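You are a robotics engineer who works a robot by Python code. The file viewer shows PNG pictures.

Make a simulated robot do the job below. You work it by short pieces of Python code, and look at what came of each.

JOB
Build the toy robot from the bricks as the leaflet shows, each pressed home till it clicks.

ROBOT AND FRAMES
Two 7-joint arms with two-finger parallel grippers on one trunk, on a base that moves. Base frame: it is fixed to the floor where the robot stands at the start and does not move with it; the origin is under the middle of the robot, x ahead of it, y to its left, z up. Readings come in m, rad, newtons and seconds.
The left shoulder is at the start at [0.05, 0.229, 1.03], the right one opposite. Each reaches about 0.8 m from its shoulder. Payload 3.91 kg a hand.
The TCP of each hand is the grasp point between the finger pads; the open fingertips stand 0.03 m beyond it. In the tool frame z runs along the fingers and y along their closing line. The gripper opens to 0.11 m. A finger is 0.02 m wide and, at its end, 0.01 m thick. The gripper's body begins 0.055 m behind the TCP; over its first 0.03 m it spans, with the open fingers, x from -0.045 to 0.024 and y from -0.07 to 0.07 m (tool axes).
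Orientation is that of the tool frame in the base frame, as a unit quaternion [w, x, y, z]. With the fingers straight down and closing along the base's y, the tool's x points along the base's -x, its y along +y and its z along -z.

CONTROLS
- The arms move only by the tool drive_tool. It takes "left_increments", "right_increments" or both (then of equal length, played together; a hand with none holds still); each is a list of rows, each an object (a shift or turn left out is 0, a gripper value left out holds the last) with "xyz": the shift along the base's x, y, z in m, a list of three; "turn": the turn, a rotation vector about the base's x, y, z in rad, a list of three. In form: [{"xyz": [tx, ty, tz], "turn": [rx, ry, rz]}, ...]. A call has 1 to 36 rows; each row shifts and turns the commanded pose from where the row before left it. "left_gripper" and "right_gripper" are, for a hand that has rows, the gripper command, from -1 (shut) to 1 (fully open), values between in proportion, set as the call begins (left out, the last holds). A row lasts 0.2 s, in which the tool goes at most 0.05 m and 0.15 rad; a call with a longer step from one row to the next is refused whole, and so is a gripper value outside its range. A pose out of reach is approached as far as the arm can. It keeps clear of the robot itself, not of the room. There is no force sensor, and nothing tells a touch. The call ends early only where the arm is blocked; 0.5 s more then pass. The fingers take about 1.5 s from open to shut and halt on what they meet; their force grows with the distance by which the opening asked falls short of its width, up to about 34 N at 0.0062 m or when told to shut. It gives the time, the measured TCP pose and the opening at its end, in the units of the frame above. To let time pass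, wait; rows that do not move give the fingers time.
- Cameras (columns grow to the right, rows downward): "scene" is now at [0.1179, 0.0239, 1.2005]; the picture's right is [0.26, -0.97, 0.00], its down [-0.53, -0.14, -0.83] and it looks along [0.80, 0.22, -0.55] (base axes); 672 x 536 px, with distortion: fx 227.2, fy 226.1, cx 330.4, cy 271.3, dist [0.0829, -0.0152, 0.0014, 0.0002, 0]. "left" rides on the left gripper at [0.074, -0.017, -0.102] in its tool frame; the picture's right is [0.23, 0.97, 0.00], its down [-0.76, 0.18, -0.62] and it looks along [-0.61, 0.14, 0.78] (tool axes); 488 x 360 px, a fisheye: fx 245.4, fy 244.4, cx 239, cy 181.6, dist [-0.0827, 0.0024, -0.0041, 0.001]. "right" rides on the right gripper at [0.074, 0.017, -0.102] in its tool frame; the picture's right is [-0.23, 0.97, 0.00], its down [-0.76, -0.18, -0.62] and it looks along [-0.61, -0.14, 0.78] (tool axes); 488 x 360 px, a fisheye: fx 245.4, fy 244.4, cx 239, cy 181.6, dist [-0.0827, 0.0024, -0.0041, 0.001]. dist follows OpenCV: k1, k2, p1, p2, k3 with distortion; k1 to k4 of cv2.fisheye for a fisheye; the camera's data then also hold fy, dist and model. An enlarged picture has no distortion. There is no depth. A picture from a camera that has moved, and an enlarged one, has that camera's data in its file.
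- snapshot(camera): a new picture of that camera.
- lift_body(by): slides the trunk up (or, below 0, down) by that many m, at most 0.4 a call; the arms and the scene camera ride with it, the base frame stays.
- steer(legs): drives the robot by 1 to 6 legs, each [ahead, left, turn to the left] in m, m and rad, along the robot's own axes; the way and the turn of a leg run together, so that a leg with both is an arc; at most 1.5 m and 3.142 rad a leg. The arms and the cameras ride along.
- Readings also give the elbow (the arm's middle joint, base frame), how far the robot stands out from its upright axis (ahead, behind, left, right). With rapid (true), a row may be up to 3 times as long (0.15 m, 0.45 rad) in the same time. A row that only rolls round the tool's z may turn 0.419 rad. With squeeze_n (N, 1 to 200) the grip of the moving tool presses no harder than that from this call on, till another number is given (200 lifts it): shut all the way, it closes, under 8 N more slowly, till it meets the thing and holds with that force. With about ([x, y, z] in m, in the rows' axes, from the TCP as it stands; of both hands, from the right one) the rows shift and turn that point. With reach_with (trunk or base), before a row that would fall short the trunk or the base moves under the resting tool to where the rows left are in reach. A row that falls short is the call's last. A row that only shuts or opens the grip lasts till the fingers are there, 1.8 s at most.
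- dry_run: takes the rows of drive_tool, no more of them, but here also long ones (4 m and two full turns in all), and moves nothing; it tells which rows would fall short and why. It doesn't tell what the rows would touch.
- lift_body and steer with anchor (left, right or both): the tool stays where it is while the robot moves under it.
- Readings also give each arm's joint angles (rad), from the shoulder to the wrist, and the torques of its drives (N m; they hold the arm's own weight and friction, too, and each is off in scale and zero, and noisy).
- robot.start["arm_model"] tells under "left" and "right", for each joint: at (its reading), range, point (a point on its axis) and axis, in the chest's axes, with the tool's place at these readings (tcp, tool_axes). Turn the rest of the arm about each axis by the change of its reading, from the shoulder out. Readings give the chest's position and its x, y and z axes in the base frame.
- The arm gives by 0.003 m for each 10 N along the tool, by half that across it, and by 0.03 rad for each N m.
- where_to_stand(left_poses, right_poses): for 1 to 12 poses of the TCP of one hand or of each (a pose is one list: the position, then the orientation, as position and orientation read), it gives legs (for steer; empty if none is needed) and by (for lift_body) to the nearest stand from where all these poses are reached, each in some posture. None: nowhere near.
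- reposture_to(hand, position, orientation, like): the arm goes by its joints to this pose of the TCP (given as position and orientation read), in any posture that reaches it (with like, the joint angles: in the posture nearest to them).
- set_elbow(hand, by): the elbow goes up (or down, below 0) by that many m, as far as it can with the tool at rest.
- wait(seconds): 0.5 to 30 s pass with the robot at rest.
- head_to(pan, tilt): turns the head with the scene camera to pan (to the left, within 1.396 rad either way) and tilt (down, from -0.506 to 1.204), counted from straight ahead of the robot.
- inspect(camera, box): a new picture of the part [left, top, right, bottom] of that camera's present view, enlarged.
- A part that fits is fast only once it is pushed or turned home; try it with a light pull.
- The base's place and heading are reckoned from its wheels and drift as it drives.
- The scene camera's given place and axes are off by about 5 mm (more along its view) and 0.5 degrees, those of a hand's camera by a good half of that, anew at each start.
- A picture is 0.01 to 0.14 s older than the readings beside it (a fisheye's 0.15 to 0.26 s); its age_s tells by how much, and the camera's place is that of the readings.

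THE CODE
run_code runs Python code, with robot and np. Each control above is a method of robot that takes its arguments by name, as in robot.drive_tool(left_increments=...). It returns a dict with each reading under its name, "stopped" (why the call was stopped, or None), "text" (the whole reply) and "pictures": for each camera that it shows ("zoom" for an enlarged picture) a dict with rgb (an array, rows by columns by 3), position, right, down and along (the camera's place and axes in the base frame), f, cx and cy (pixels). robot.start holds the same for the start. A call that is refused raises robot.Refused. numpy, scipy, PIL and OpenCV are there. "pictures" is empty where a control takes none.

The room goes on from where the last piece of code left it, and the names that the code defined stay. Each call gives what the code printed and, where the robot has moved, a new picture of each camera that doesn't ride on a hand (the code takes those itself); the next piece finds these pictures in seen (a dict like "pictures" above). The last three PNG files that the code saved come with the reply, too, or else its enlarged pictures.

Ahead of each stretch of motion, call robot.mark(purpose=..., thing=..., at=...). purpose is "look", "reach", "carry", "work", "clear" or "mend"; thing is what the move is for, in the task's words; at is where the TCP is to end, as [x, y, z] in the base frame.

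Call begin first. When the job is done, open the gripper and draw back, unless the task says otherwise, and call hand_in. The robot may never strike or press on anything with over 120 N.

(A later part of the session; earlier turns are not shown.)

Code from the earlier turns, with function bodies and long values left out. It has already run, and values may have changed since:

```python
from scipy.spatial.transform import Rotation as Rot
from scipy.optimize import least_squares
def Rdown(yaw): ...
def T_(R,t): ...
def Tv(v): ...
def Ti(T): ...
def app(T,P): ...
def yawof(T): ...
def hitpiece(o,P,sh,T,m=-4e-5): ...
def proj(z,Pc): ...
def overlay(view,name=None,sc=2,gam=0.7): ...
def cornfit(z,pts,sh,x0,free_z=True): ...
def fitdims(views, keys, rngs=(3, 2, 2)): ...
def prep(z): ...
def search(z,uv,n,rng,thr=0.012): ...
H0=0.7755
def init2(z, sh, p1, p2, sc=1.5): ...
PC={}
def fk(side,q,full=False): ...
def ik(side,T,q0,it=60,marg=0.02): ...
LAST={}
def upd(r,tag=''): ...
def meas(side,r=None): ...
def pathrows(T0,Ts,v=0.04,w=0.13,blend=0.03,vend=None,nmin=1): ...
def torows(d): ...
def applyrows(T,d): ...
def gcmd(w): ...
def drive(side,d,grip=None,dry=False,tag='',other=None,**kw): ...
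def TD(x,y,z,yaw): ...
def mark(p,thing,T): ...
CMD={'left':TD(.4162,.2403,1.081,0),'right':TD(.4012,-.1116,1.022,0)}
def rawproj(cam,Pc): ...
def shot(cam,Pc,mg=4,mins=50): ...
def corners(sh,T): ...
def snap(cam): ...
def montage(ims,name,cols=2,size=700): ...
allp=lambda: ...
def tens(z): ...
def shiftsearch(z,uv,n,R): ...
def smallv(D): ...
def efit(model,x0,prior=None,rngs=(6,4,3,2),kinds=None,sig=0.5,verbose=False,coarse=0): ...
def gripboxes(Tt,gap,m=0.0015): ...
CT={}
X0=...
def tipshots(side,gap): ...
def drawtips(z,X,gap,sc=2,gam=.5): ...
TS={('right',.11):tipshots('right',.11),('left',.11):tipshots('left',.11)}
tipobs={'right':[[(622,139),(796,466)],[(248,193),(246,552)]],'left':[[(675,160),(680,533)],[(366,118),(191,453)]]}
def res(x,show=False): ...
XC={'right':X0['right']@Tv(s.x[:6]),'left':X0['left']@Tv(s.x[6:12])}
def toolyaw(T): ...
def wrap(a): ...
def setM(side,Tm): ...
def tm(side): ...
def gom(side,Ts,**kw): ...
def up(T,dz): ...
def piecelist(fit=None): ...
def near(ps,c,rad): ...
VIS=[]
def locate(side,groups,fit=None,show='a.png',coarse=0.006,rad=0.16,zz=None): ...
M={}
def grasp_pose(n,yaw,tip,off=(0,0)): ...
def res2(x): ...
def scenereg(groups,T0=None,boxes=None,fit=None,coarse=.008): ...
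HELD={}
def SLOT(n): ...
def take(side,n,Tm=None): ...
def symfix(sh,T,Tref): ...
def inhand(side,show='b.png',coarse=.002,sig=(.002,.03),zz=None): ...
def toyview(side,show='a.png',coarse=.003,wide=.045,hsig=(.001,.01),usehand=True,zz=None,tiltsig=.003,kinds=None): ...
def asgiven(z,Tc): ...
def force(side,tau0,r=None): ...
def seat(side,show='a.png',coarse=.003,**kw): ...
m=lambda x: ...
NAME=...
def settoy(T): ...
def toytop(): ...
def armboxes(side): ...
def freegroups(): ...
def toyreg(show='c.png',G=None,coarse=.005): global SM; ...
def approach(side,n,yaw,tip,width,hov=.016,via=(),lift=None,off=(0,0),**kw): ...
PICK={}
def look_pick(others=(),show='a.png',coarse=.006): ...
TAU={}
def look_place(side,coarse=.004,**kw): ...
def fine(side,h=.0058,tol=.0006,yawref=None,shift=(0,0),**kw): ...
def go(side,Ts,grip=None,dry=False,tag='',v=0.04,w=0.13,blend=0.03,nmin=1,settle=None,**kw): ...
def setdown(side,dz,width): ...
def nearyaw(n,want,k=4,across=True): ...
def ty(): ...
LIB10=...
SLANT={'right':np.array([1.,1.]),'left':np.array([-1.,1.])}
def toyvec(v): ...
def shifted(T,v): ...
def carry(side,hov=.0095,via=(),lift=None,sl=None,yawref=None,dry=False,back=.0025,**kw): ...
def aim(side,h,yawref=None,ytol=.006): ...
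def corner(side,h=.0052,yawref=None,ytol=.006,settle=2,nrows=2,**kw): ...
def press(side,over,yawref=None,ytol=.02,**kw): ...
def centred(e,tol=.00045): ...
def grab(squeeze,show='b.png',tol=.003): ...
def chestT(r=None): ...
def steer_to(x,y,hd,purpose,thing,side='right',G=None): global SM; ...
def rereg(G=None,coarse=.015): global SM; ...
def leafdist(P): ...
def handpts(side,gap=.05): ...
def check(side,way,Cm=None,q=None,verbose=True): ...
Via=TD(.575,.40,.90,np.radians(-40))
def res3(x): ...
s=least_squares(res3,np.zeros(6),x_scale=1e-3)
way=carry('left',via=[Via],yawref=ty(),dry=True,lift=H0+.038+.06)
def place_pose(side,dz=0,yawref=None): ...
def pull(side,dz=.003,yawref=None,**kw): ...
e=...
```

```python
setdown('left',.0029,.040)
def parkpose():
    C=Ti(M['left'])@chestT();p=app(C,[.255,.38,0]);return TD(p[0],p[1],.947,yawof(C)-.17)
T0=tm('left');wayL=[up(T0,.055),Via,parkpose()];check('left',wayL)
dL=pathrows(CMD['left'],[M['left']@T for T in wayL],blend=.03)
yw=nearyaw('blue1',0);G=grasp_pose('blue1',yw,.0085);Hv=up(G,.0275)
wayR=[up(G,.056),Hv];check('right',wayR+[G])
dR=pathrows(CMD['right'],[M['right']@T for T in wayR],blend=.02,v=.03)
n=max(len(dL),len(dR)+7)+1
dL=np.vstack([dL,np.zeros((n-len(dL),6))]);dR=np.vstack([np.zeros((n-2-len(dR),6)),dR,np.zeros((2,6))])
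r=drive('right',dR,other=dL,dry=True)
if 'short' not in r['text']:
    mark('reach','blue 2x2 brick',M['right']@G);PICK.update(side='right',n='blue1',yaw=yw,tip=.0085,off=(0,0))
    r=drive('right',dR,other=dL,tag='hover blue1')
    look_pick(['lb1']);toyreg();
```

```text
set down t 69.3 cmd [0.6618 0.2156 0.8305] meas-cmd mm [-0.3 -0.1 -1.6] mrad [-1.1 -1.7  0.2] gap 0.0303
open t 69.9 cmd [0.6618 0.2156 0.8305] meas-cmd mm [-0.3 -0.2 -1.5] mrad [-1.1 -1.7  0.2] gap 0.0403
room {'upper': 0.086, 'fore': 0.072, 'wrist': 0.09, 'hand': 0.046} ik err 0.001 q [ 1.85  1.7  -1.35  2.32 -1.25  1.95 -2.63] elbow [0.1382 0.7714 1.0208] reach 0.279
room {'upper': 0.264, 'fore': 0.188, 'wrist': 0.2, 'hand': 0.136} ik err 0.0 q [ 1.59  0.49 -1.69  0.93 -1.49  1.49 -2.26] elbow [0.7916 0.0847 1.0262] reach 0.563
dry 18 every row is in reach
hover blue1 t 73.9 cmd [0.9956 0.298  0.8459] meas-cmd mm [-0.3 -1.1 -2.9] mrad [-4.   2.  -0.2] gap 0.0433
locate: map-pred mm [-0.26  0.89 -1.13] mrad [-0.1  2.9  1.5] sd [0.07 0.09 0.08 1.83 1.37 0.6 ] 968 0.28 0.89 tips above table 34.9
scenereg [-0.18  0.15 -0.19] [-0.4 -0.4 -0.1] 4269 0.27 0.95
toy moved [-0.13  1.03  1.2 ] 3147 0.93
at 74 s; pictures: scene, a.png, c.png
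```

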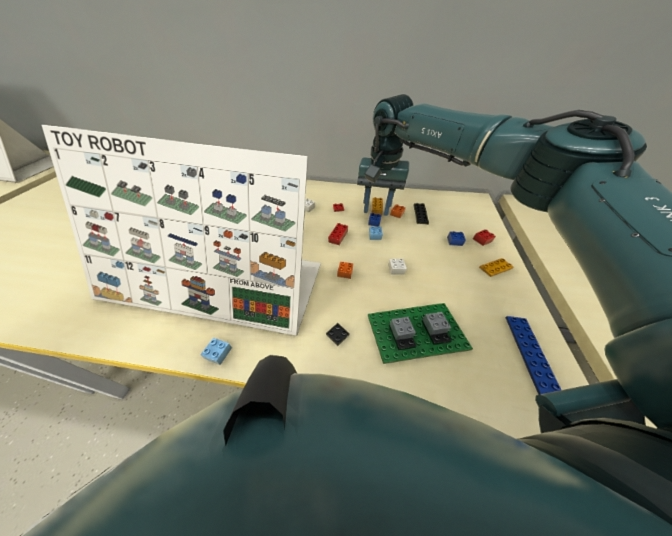

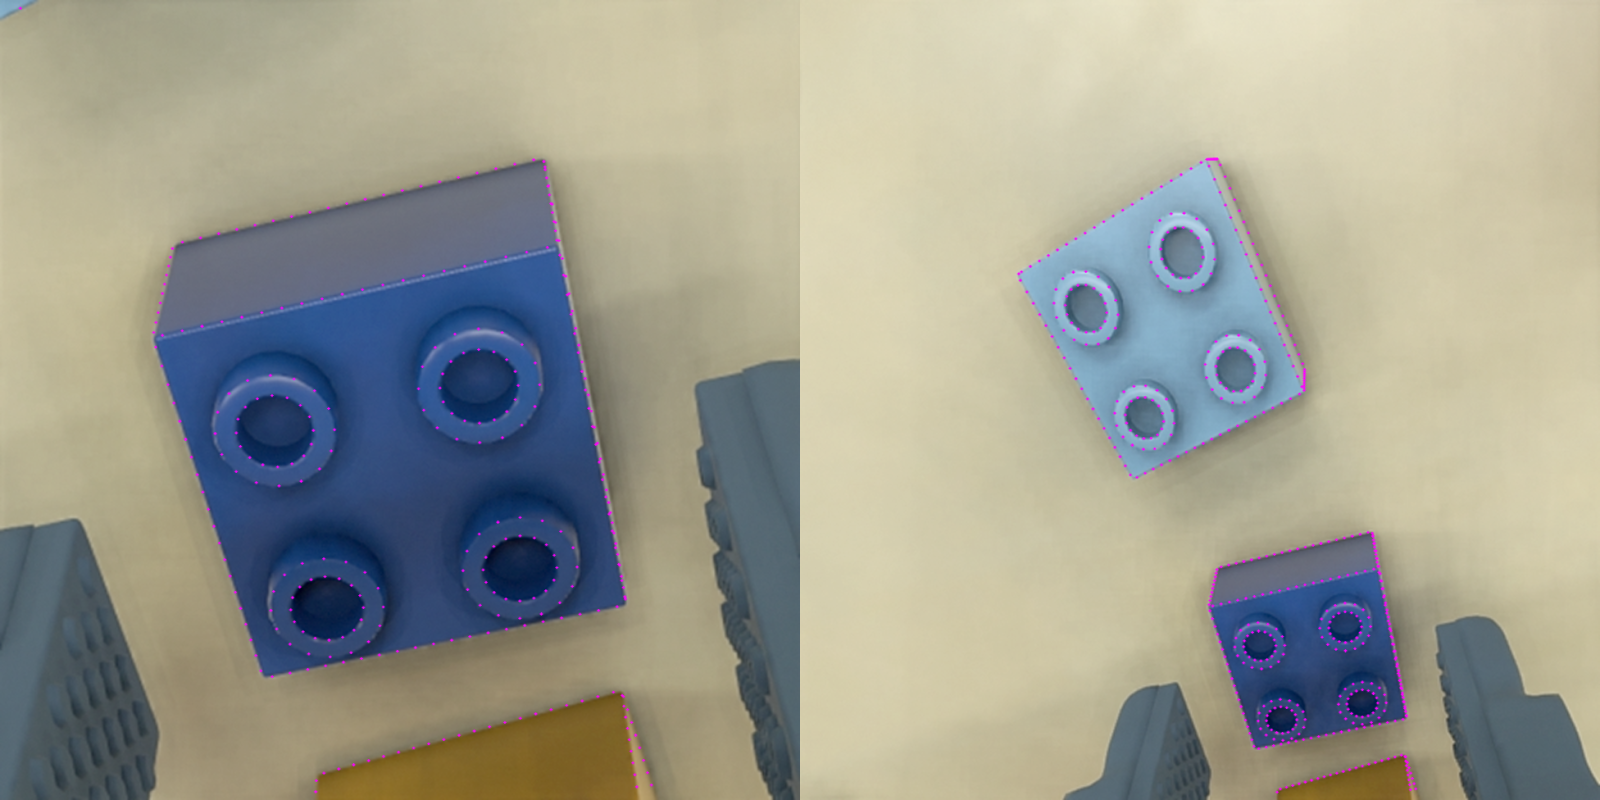

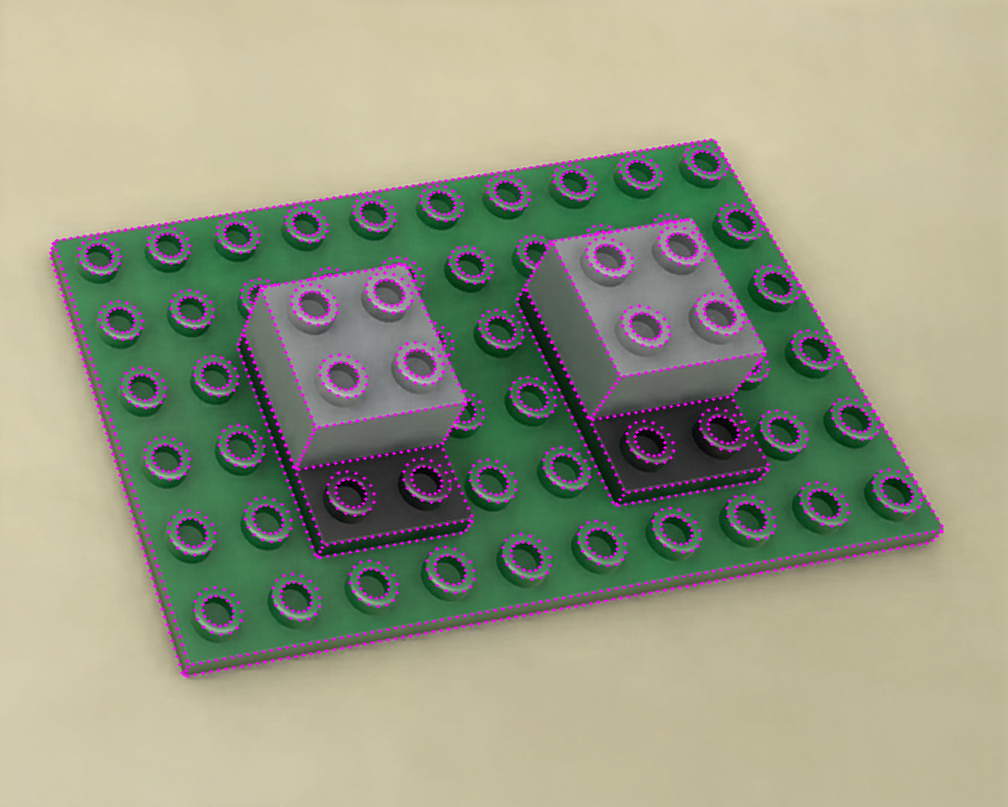

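```python
grab(30)
mark('carry',NAME['blue1'],M['right']@place_pose('right'))
r=go('right',up(CMD['right'],.055),tag='lift',settle=0,v=.025)
steer_to(.350,.272,6,'carry',NAME['blue1'])
rereg()
carry('right',lift=0)
e=look_place('right')
```

```text
down t 74.9 cmd [0.9959 0.2971 0.8195] meas-cmd mm [ 0.2 -1.4 -4.3] mrad [-4.   2.   1.3] gap 0.0433
locate: map-pred mm [ 0.28 -0.34  1.3 ] mrad [-1.   1.7  2.3] sd [0.08 0.05 0.13 1.88 1.97 1.56] 305 0.23 0.9 tips above table 9.8
close t 75.8 cmd [0.9959 0.2971 0.8195] meas-cmd mm [-0.  -0.1 -2.5] mrad [-4.   2.   1.3] gap 0.0304
inhand: bottom centre in tool mm [ 0.07  0.02 38.01] mrad [-5.3 -2.5 -0.2] change [-0.15  0.35  1.8  -4.33  0.83  2.44] sd [0.11 0.09 0.15 3.95 2.38 2.55] 247 0.3 0.87
lift t 77.0 cmd [0.9959 0.2971 0.8745] meas-cmd mm [-0.1 -0.2 -2.8] mrad [-4.   2.   1.3] gap 0.0304
steer t 78.6 leg [0.0113 0.0027] -0.33209726395394323 chest [0.346, 0.2737, 1.0295] 5.958023073712744 stopped None
scenereg [-0.62  1.15 -0.05] [ 0.5  0.2 -0.4] 8325 0.25 0.94
  map shift at table [-0.7  1.2  0. ] -0.4
dry 14 every row is in reach
carry blue1 t 81.5 cmd [0.6829 0.1597 0.8607] meas-cmd mm [ 2.6 -2.9 -2.1] mrad [-2.8  6.7  4.9] gap 0.0304
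inhand: bottom centre in tool mm [ 0.17 -0.05 37.8 ] mrad [-3.3 -4.   1.5] change [ 0.1   0.07  0.21  2.04  1.51 -1.71] sd [0.1  0.08 0.14 3.54 2.4  2.43] 246 0.27 0.87
toyview: tool-pred [ 0.59 -1.63  0.63] [-3.1  5.7 -1. ] hand change [ 0.01  0.01 -0.05 -0.1   0.23  0.35] fit 2107 0.36 0.9
  piece-place (toy axes) mm [-0.86 -2.91 10.28] mrad [-3.  -4.8 -2.4] sd [0.07 0.07 0.07 1.01 1.14 0.46 0.1  0.08 0.13 3.14 2.23 2.2 ]
at 82 s; pictures: scene, b.png, a.png
```

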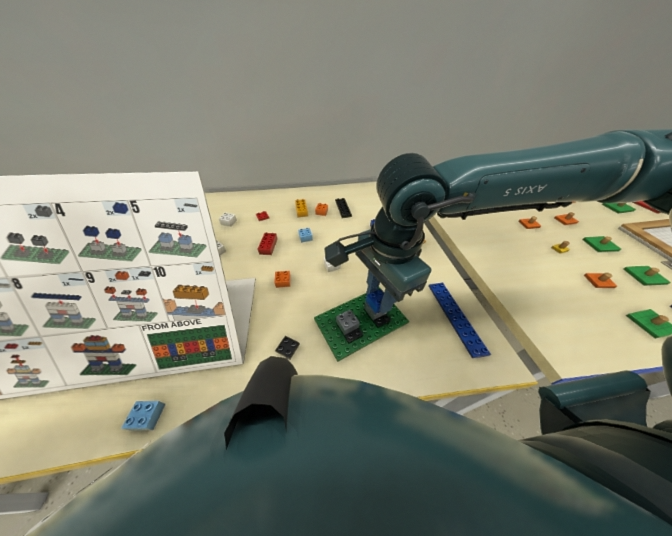

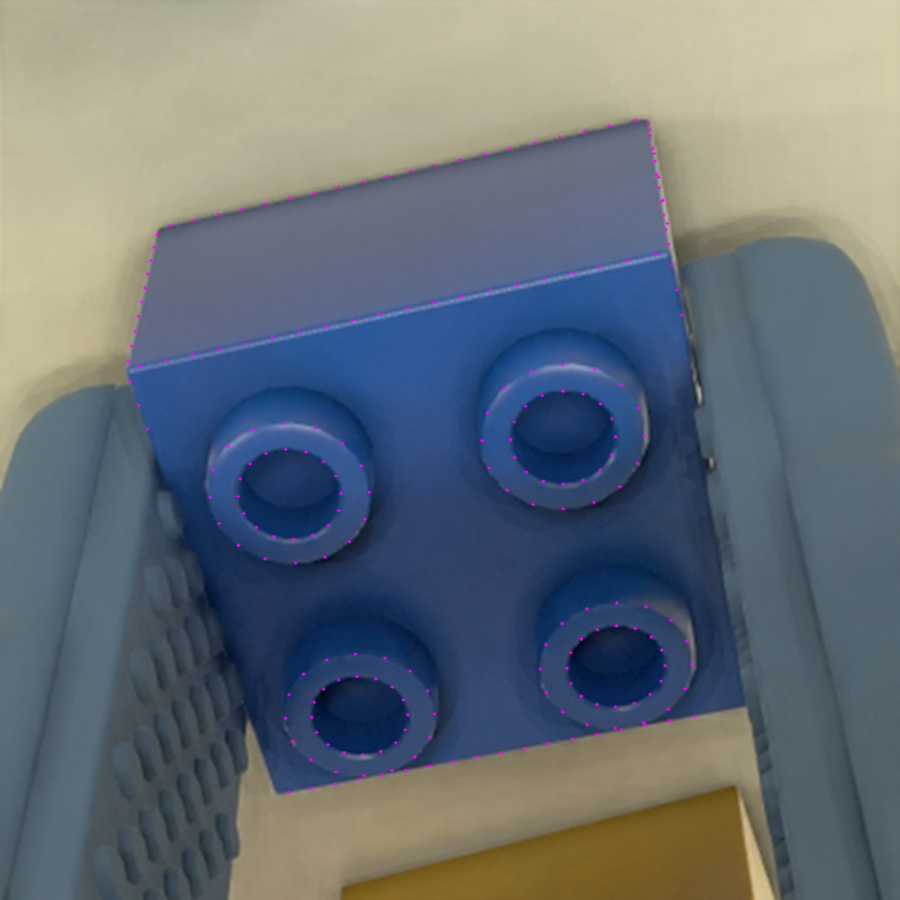

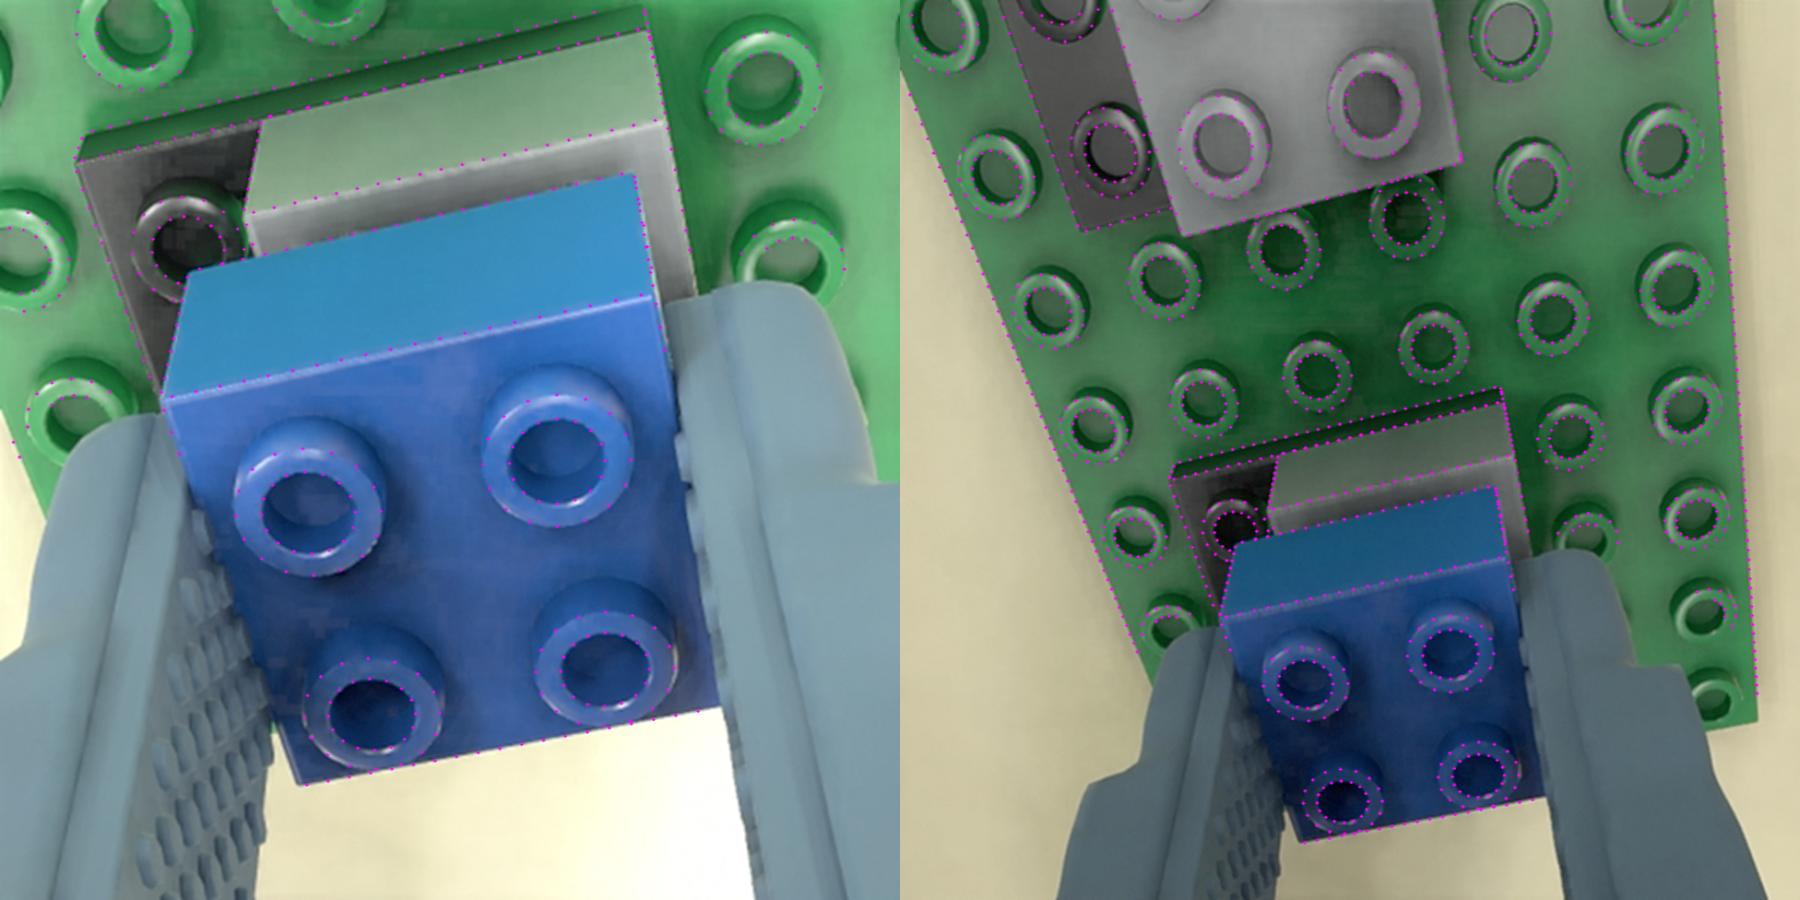

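```python
def finish(side,over,tol=.0005,**kw):
    e=corner(side,show=None,**kw)
    if not centred(e,tol): return False
    e=press(side,over)
    if abs(e[2])>.001: print('NOT SEATED');return False
    e=pull(side,show='b.png');return abs(e[2])<.001
ok=finish('right',.006);print(ok)
```

```text
slant t 82.4 cmd [0.6858 0.1599 0.8557] meas-cmd mm [-0.2 -1.6 -1.8] mrad [0.  7.2 4.9] gap 0.0304
toyview: tool-pred [-0.92  1.12 -0.03] [-2.9  4.5  1.1] hand change [-0.01 -0.01  0.01 -0.53  0.48  0.06] fit 2123 0.39 0.89
  piece-place (toy axes) mm [-1.24 -0.55  5.18] mrad [-1.4 -5.7 -1.2] sd [0.07 0.07 0.07 1.11 1.2  0.48 0.1  0.07 0.13 3.11 2.26 2.14]
  NOT centred [-1.34 -0.6 ]
False
at 82 s; pictures: scene, 364_zoom.png, 365_zoom.png
```

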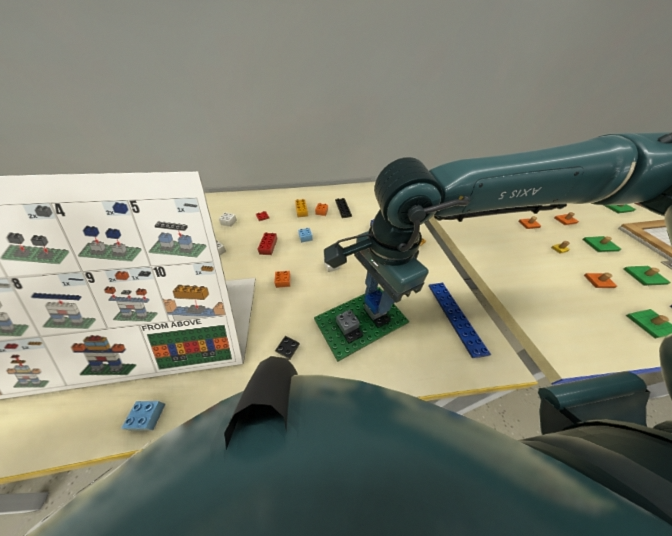

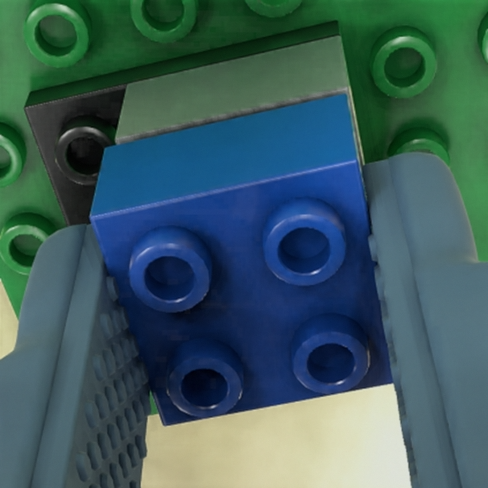

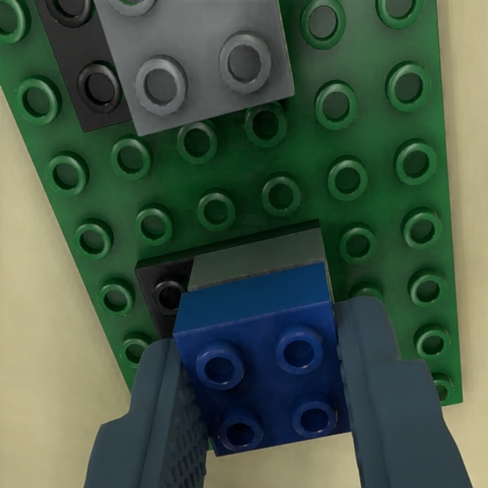

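```python
ok=finish('right',.006,h=.005,nrows=1);print(ok)
```

```text
slant t 83.1 cmd [0.6867 0.1587 0.8555] meas-cmd mm [ 0.6 -2.1 -1.3] mrad [-2.8  6.7  4.9] gap 0.0304
toyview: tool-pred [ 0.5   0.13 -0.42] [-2.7  4.6 -0.2] hand change [ 0.05 -0.06  0.06 -1.8  -0.53  0.29] fit 2079 0.38 0.89
  piece-place (toy axes) mm [0.16 0.42 4.65] mrad [ 0.4 -4.9 -1.1] sd [0.07 0.07 0.07 1.11 1.16 0.49 0.1  0.08 0.14 3.43 2.32 2.2 ]
  centred [0.06 0.37]
press t 84.4 cmd [0.6862 0.1586 0.8448] meas-cmd mm [ 0.5 -2.3  3.9] mrad [-0.6  2.8  4.9] gap 0.0304
  force (15.3, array([ 1.1, -0.2, 14.7]))
toyview: tool-pred [-0.01 -0.09 -1.52] [-2.9  0.1 -2.3] hand change [ 0.08  0.03 -0.01  1.32 -1.94 -0.63] fit 2032 0.42 0.87
  piece-place (toy axes) mm [ 0.1  -0.12 -0.03] mrad [ 3.1 -4.9 -2.9] sd [0.06 0.07 0.07 1.08 1.19 0.49 0.13 0.08 0.16 3.18 2.77 2.27]
pull t 85.3 cmd [0.6862 0.1586 0.8538] meas-cmd mm [-0.7 -2.4 -2.6] mrad [-2.8  6.7  4.9] gap 0.0304
  force (-0.5, array([-0.2, -0.1, -0.3])) hand rose mm 2.5
toyview: tool-pred [-0.05 -0.03 -1.49] [-2.7  0.7 -3. ] hand change [-0.03  0.01 -0.03  0.31  0.44 -0.13] fit 2039 0.42 0.87
  piece-place (toy axes) mm [ 0.12 -0.14 -0.02] mrad [ 2.4 -4.9 -3.1] sd [0.06 0.07 0.07 1.09 1.2  0.49 0.12 0.08 0.15 3.11 2.69 2.23]
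True
at 85 s; pictures: scene, a.png, b.png
```

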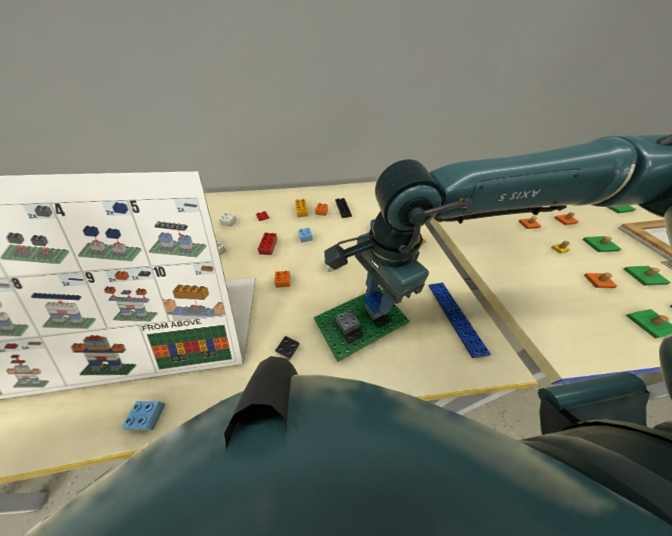

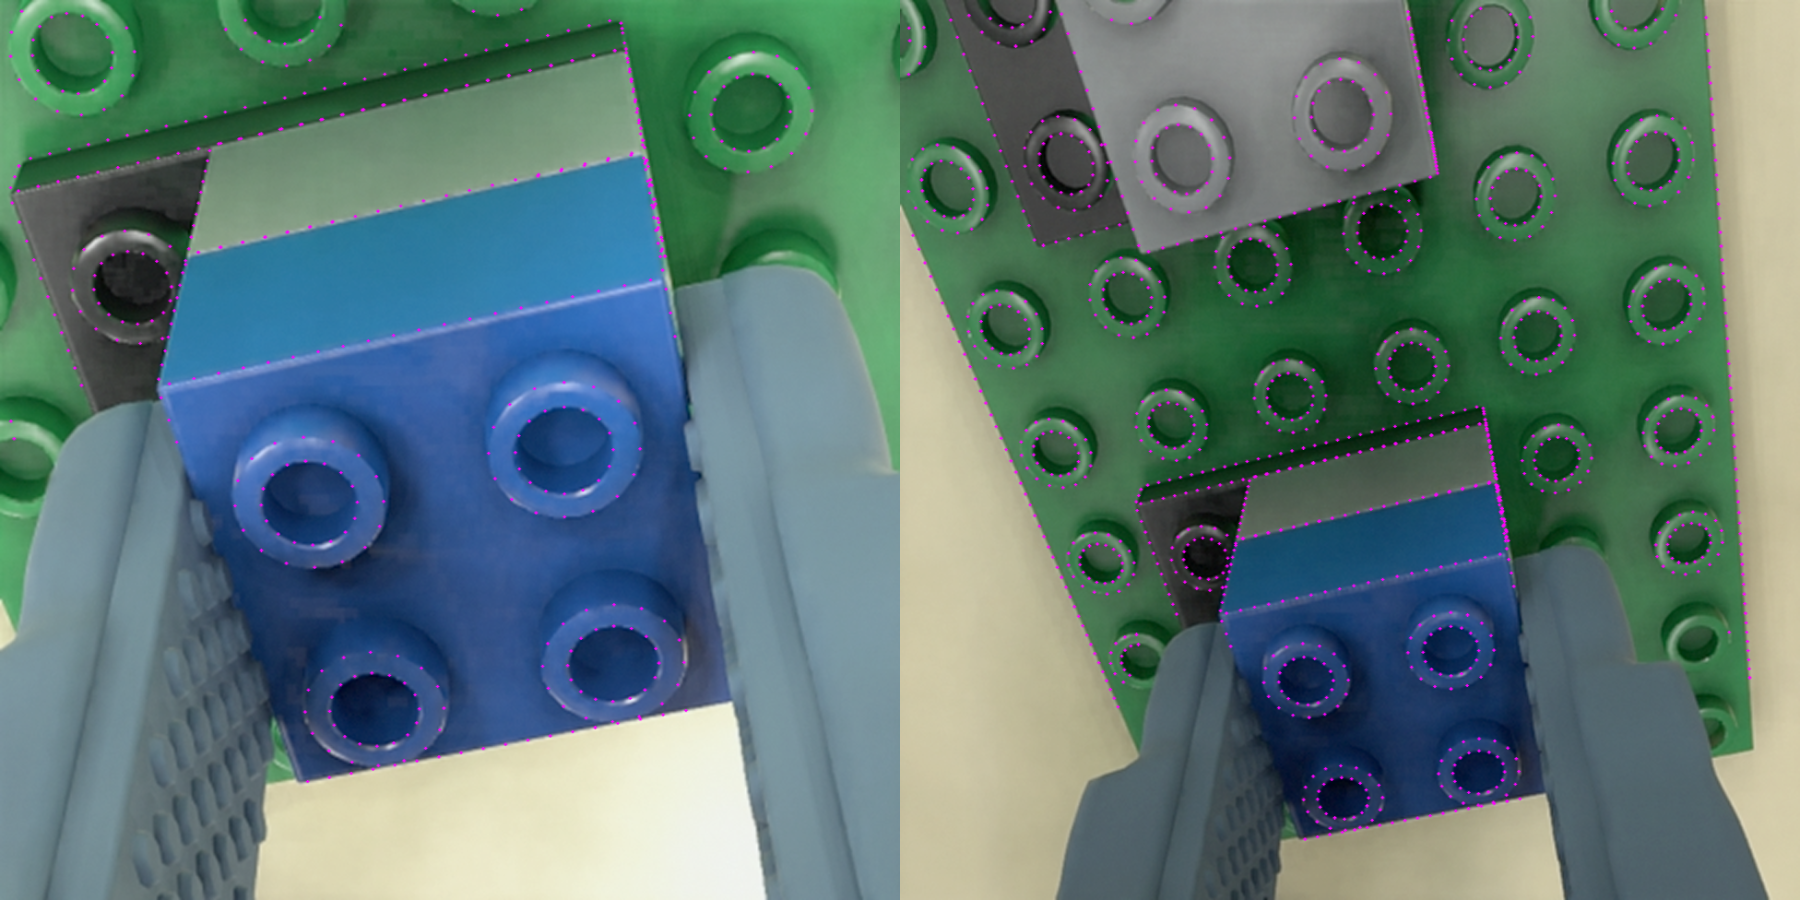

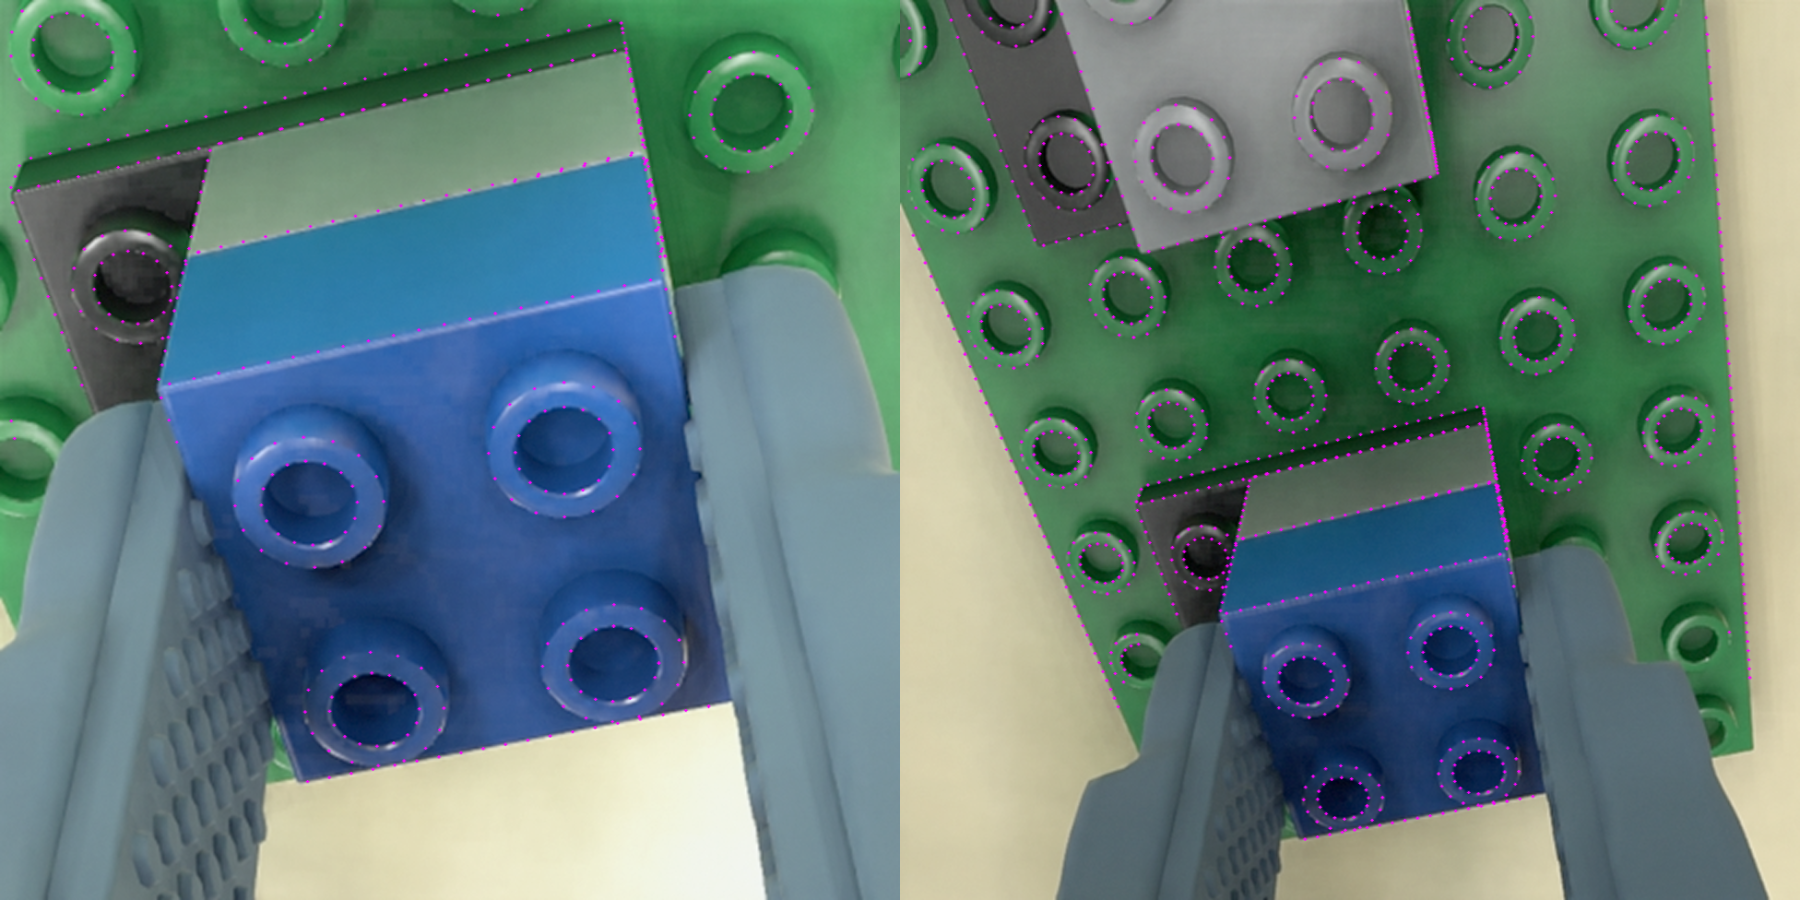

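```python
LIB10b=LIB10[LIB10.index('def carry'):LIB10.index('def aim')].replace("rows=np.vstack([d1,dd*.65,dd*.35,np.zeros((2,6))])","rows=np.vstack([d1,dd*.55,dd*.3,dd*.15,np.zeros((2,6))])")
exec(LIB10b)
BIAS=np.array([.0001,-.00005,0])
setdown('right',.0029,.040)
approach('right','blue2',nearyaw('blue2',ty()),.0085,.043)
look_pick(['red'],show=None);toyreg()
grab(30)
carry('right')
e=look_place('right')
```

```text
set down t 85.8 cmd [0.6862 0.1586 0.8509] meas-cmd mm [ 0. -2. -2.] mrad [-2.8  6.7  4.9] gap 0.0304
open t 86.7 cmd [0.6862 0.1586 0.8509] meas-cmd mm [ 0.  -1.9 -1.9] mrad [-2.8  6.7  4.9] gap 0.0408
dry 12 every row is in reach
hover blue2 t 89.2 cmd [0.9572 0.0876 0.8465] meas-cmd mm [-1.8 -1.4 -2.7] mrad [ 3.9 10.   6.6] gap 0.0432
locate: map-pred mm [-1.94 -1.59  0.1 ] mrad [2.7 3.9 1.9] sd [0.08 0.1  0.15 2.16 1.54 1.01] 717 0.42 0.83 tips above table 35.2
scenereg [0.12 0.15 0.06] [-0.1  0.2 -0.3] 5882 0.27 0.95
toy moved [-0.89 -0.93  0.67] 3177 0.89
down t 90.2 cmd [0.9592 0.0892 0.8197] meas-cmd mm [-1.8 -0.9 -1.1] mrad [ 3.9 10.   8.6] gap 0.0432
locate: map-pred mm [-0.45  1.25  2.85] mrad [2.1 1.4 0.4] sd [0.09 0.06 0.15 1.97 2.12 1.68] 303 0.34 0.76 tips above table 11.4
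close t 91.2 cmd [0.9592 0.0892 0.8197] meas-cmd mm [-1.9 -1.  -1.1] mrad [ 2.5 11.4  0.1] gap 0.0304
inhand: bottom centre in tool mm [-1.48  0.07 38.43] mrad [-7.1 -4.3 -7.7] change [0.33 0.11 2.92 2.19 5.87 8.13] sd [0.1  0.11 0.16 2.52 4.2  2.68] 243 0.5 0.72
dry 17 every row is in reach
carry blue2 t 94.6 cmd [0.6591 0.2221 0.861 ] meas-cmd mm [-1.3 -1.4 -2.5] mrad [0.6 4.4 1.3] gap 0.0304
inhand: bottom centre in tool mm [-1.3   0.18 38.07] mrad [-8.9 -9.3 -5.5] change [-0.11 -0.17  0.36  4.93  1.86 -2.22] sd [0.11 0.13 0.18 2.77 4.28 2.63] 239 0.46 0.79
toyview: tool-pred [2.04 1.89 0.02] [ 0.5  2.2 -3.9] hand change [-0.   -0.   -0.09 -0.44  1.84  0.96] fit 2082 0.39 0.87
  piece-place (toy axes) mm [-3.67  0.16  9.78] mrad [ 8.9 -7.6 -5.2] sd [0.07 0.12 0.08 1.64 1.09 0.59 0.09 0.12 0.16 2.55 3.78 2.34]
at 95 s; pictures: scene, c.png, b.png, a.png
```

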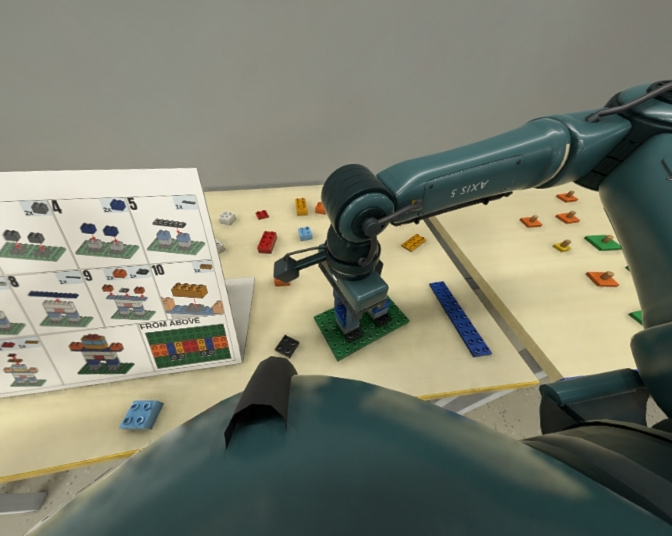

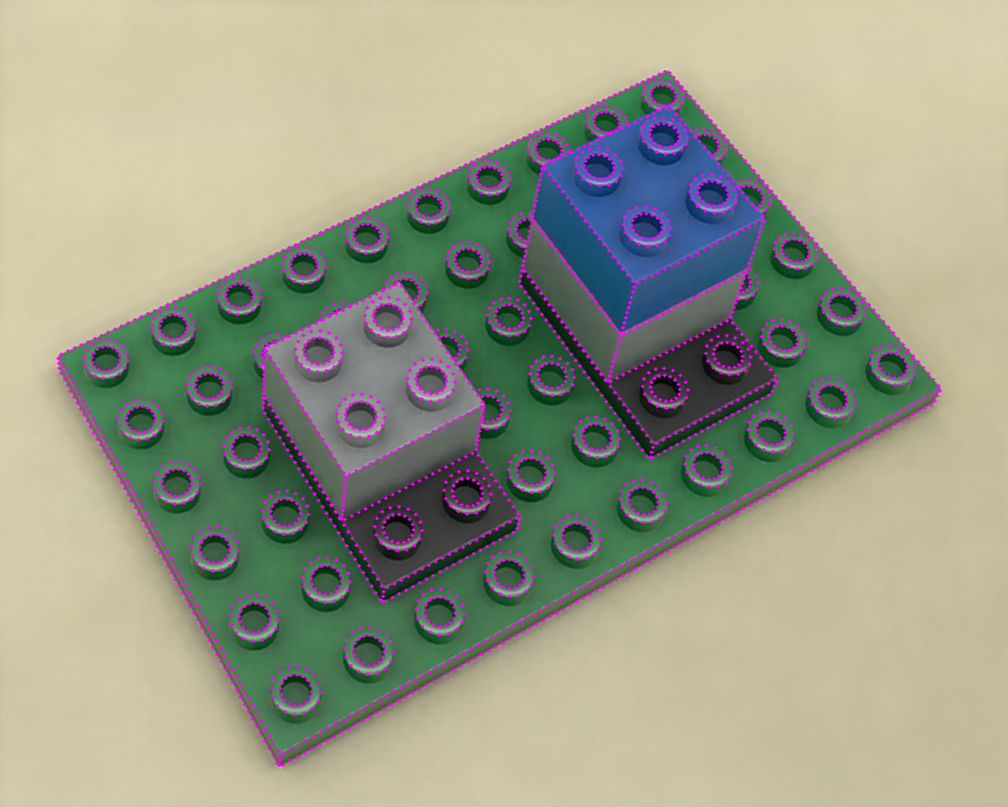

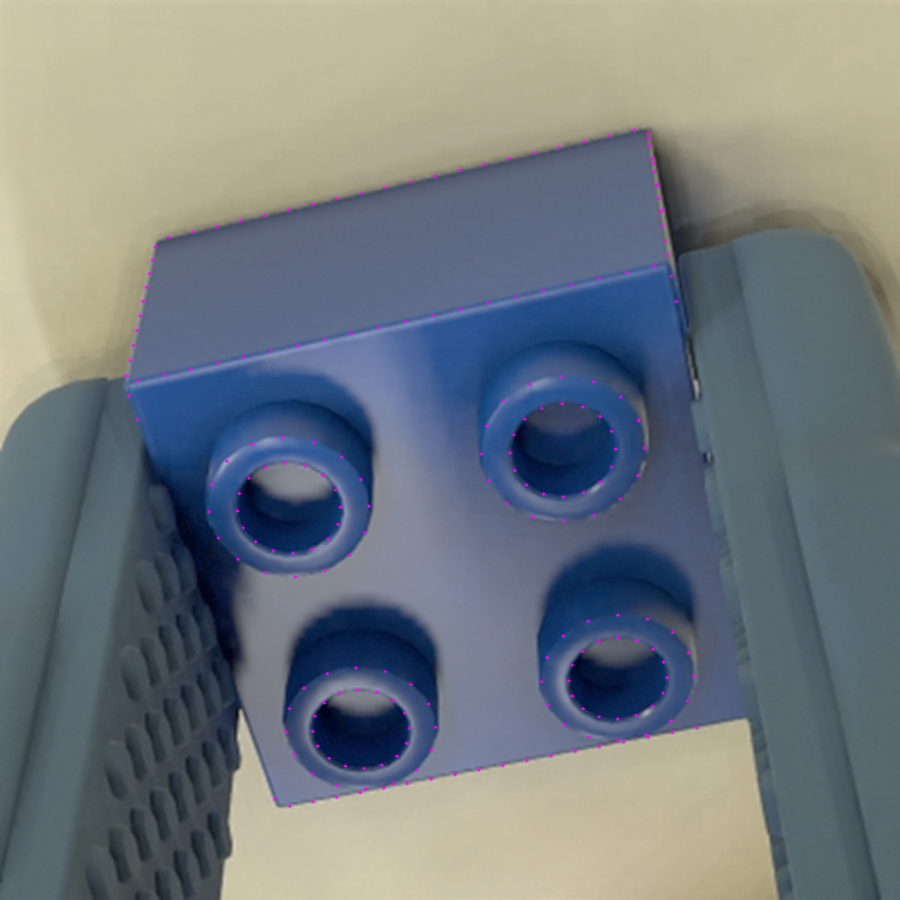

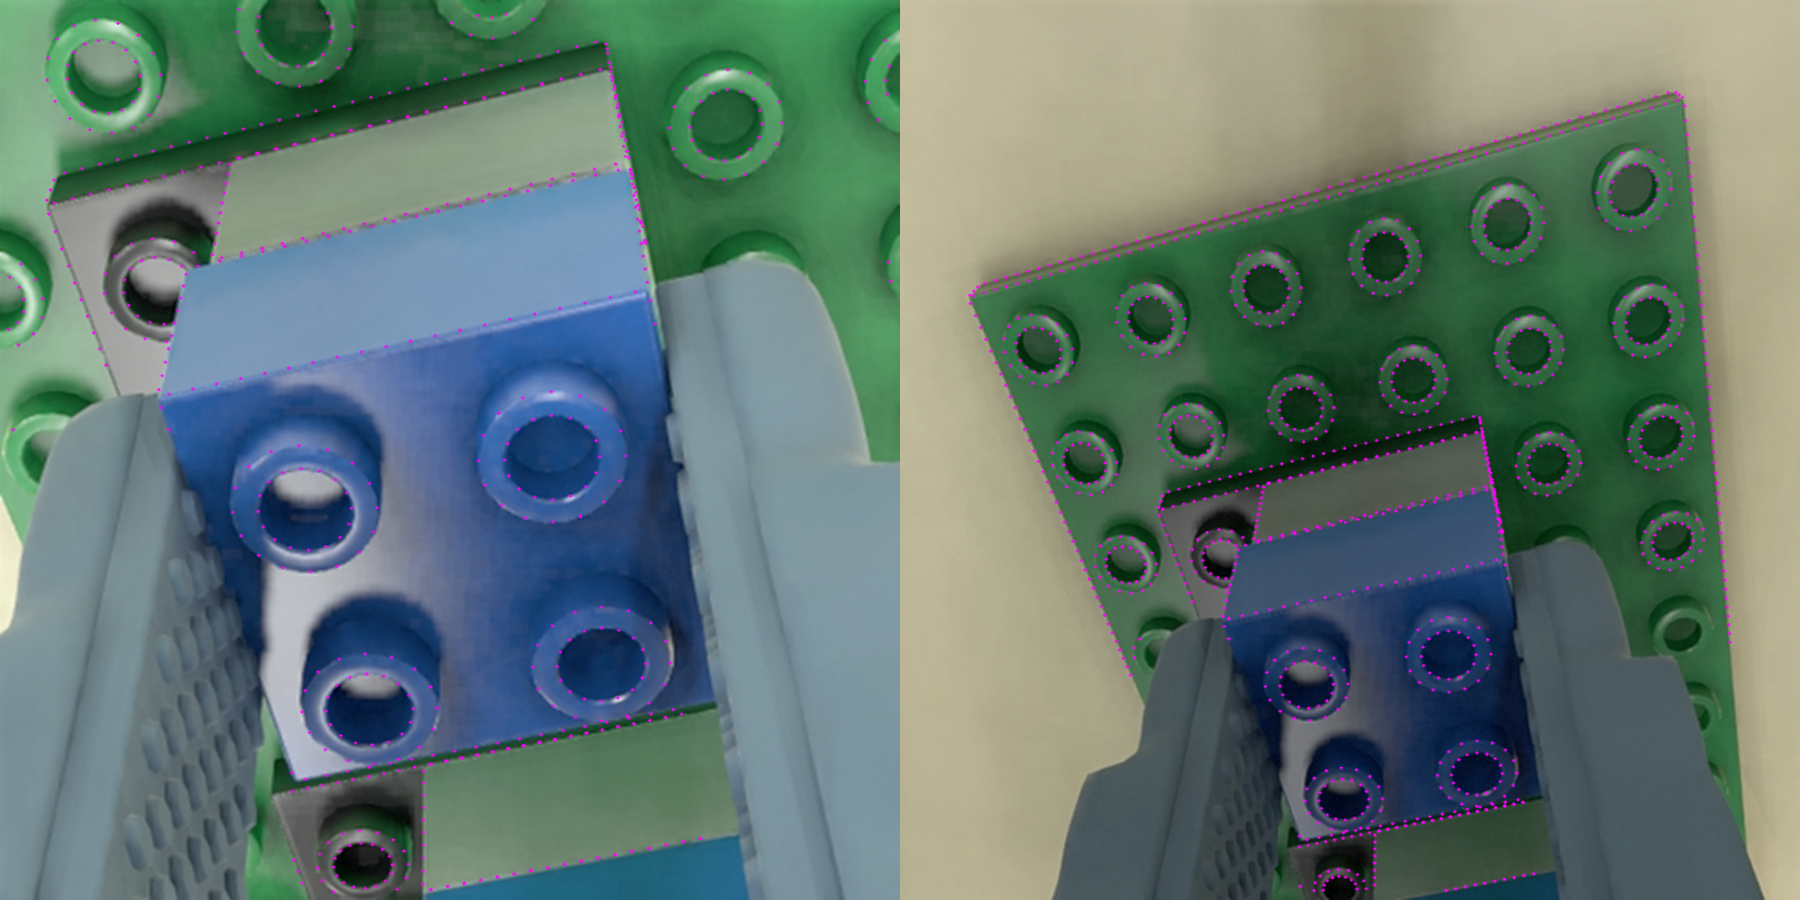

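```python
ok=finish('right',.006);print(ok)
```

```text
slant t 95.6 cmd [0.6603 0.2186 0.8564] meas-cmd mm [ 0.8 -2.3 -1.7] mrad [0.6 4.4 1.3] gap 0.0304
toyview: tool-pred [ 0.51 -0.26  0.17] [-0.4  2.2  1.1] hand change [ 0.02  0.06 -0.17 -0.98  0.45 -0.06] fit 2097 0.4 0.86
  piece-place (toy axes) mm [0.58 0.21 5.19] mrad [ 9.  -7.4 -4.2] sd [0.07 0.1  0.07 1.55 1.14 0.57 0.08 0.11 0.16 2.59 3.5  2.33]
  NOT centred [0.48 0.26]
False
at 96 s; pictures: scene, 401_zoom.png, 402_zoom.png
```

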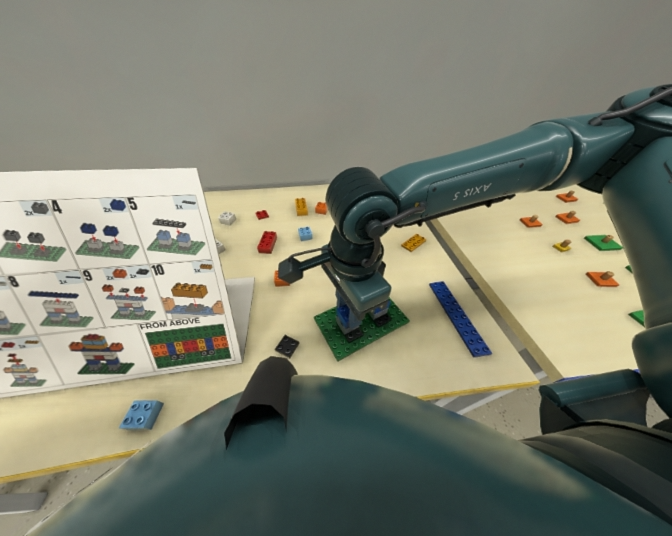

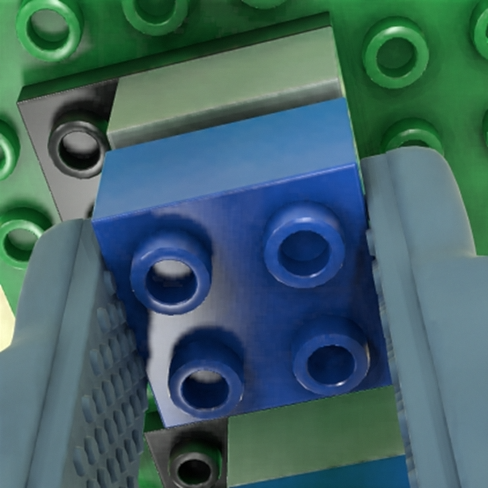

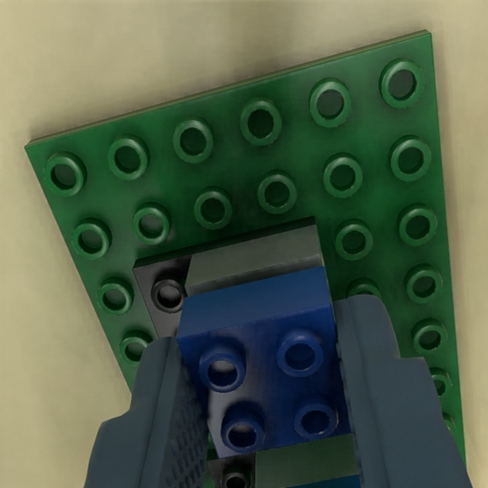

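```python
e=press('right',.006)
if abs(e[2])<.001: e=pull('right',show='b.png')
```

```text
press t 96.9 cmd [0.6598 0.2189 0.8452] meas-cmd mm [ 0.4 -1.2  4.6] mrad [-1.7  1.1  1.3] gap 0.0304
  force (13.9, array([ 1.1, -2.2, 14.6]))
toyview: tool-pred [ 0.21 -0.07 -1.48] [-0.7 -0.5  1.6] hand change [ 0.04 -0.05 -0.01 -0.76 -0.88 -0.68] fit 1945 0.37 0.87
  piece-place (toy axes) mm [0.13 0.13 0.02] mrad [10.5 -8.   0.9] sd [0.07 0.09 0.07 1.55 1.21 0.62 0.09 0.14 0.17 2.84 3.53 2.3 ]
pull t 97.8 cmd [0.6598 0.2189 0.8542] meas-cmd mm [ 0.1 -0.1 -3. ] mrad [-1.1  5.6  4.1] gap 0.0304
  force (-0.7, array([-0.2,  0.3, -0.8])) hand rose mm 1.4
toyview: tool-pred [ 0.17 -0.05 -1.48] [-0.7 -0.1  1.2] hand change [ 0.    0.01 -0.    0.27 -0.33  0.03] fit 1956 0.39 0.85
  piece-place (toy axes) mm [0.16 0.13 0.02] mrad [ 9.8 -8.1  1.2] sd [0.07 0.09 0.07 1.55 1.22 0.62 0.09 0.13 0.17 2.76 3.65 2.35]
at 98 s; pictures: scene, a.png, b.png
```

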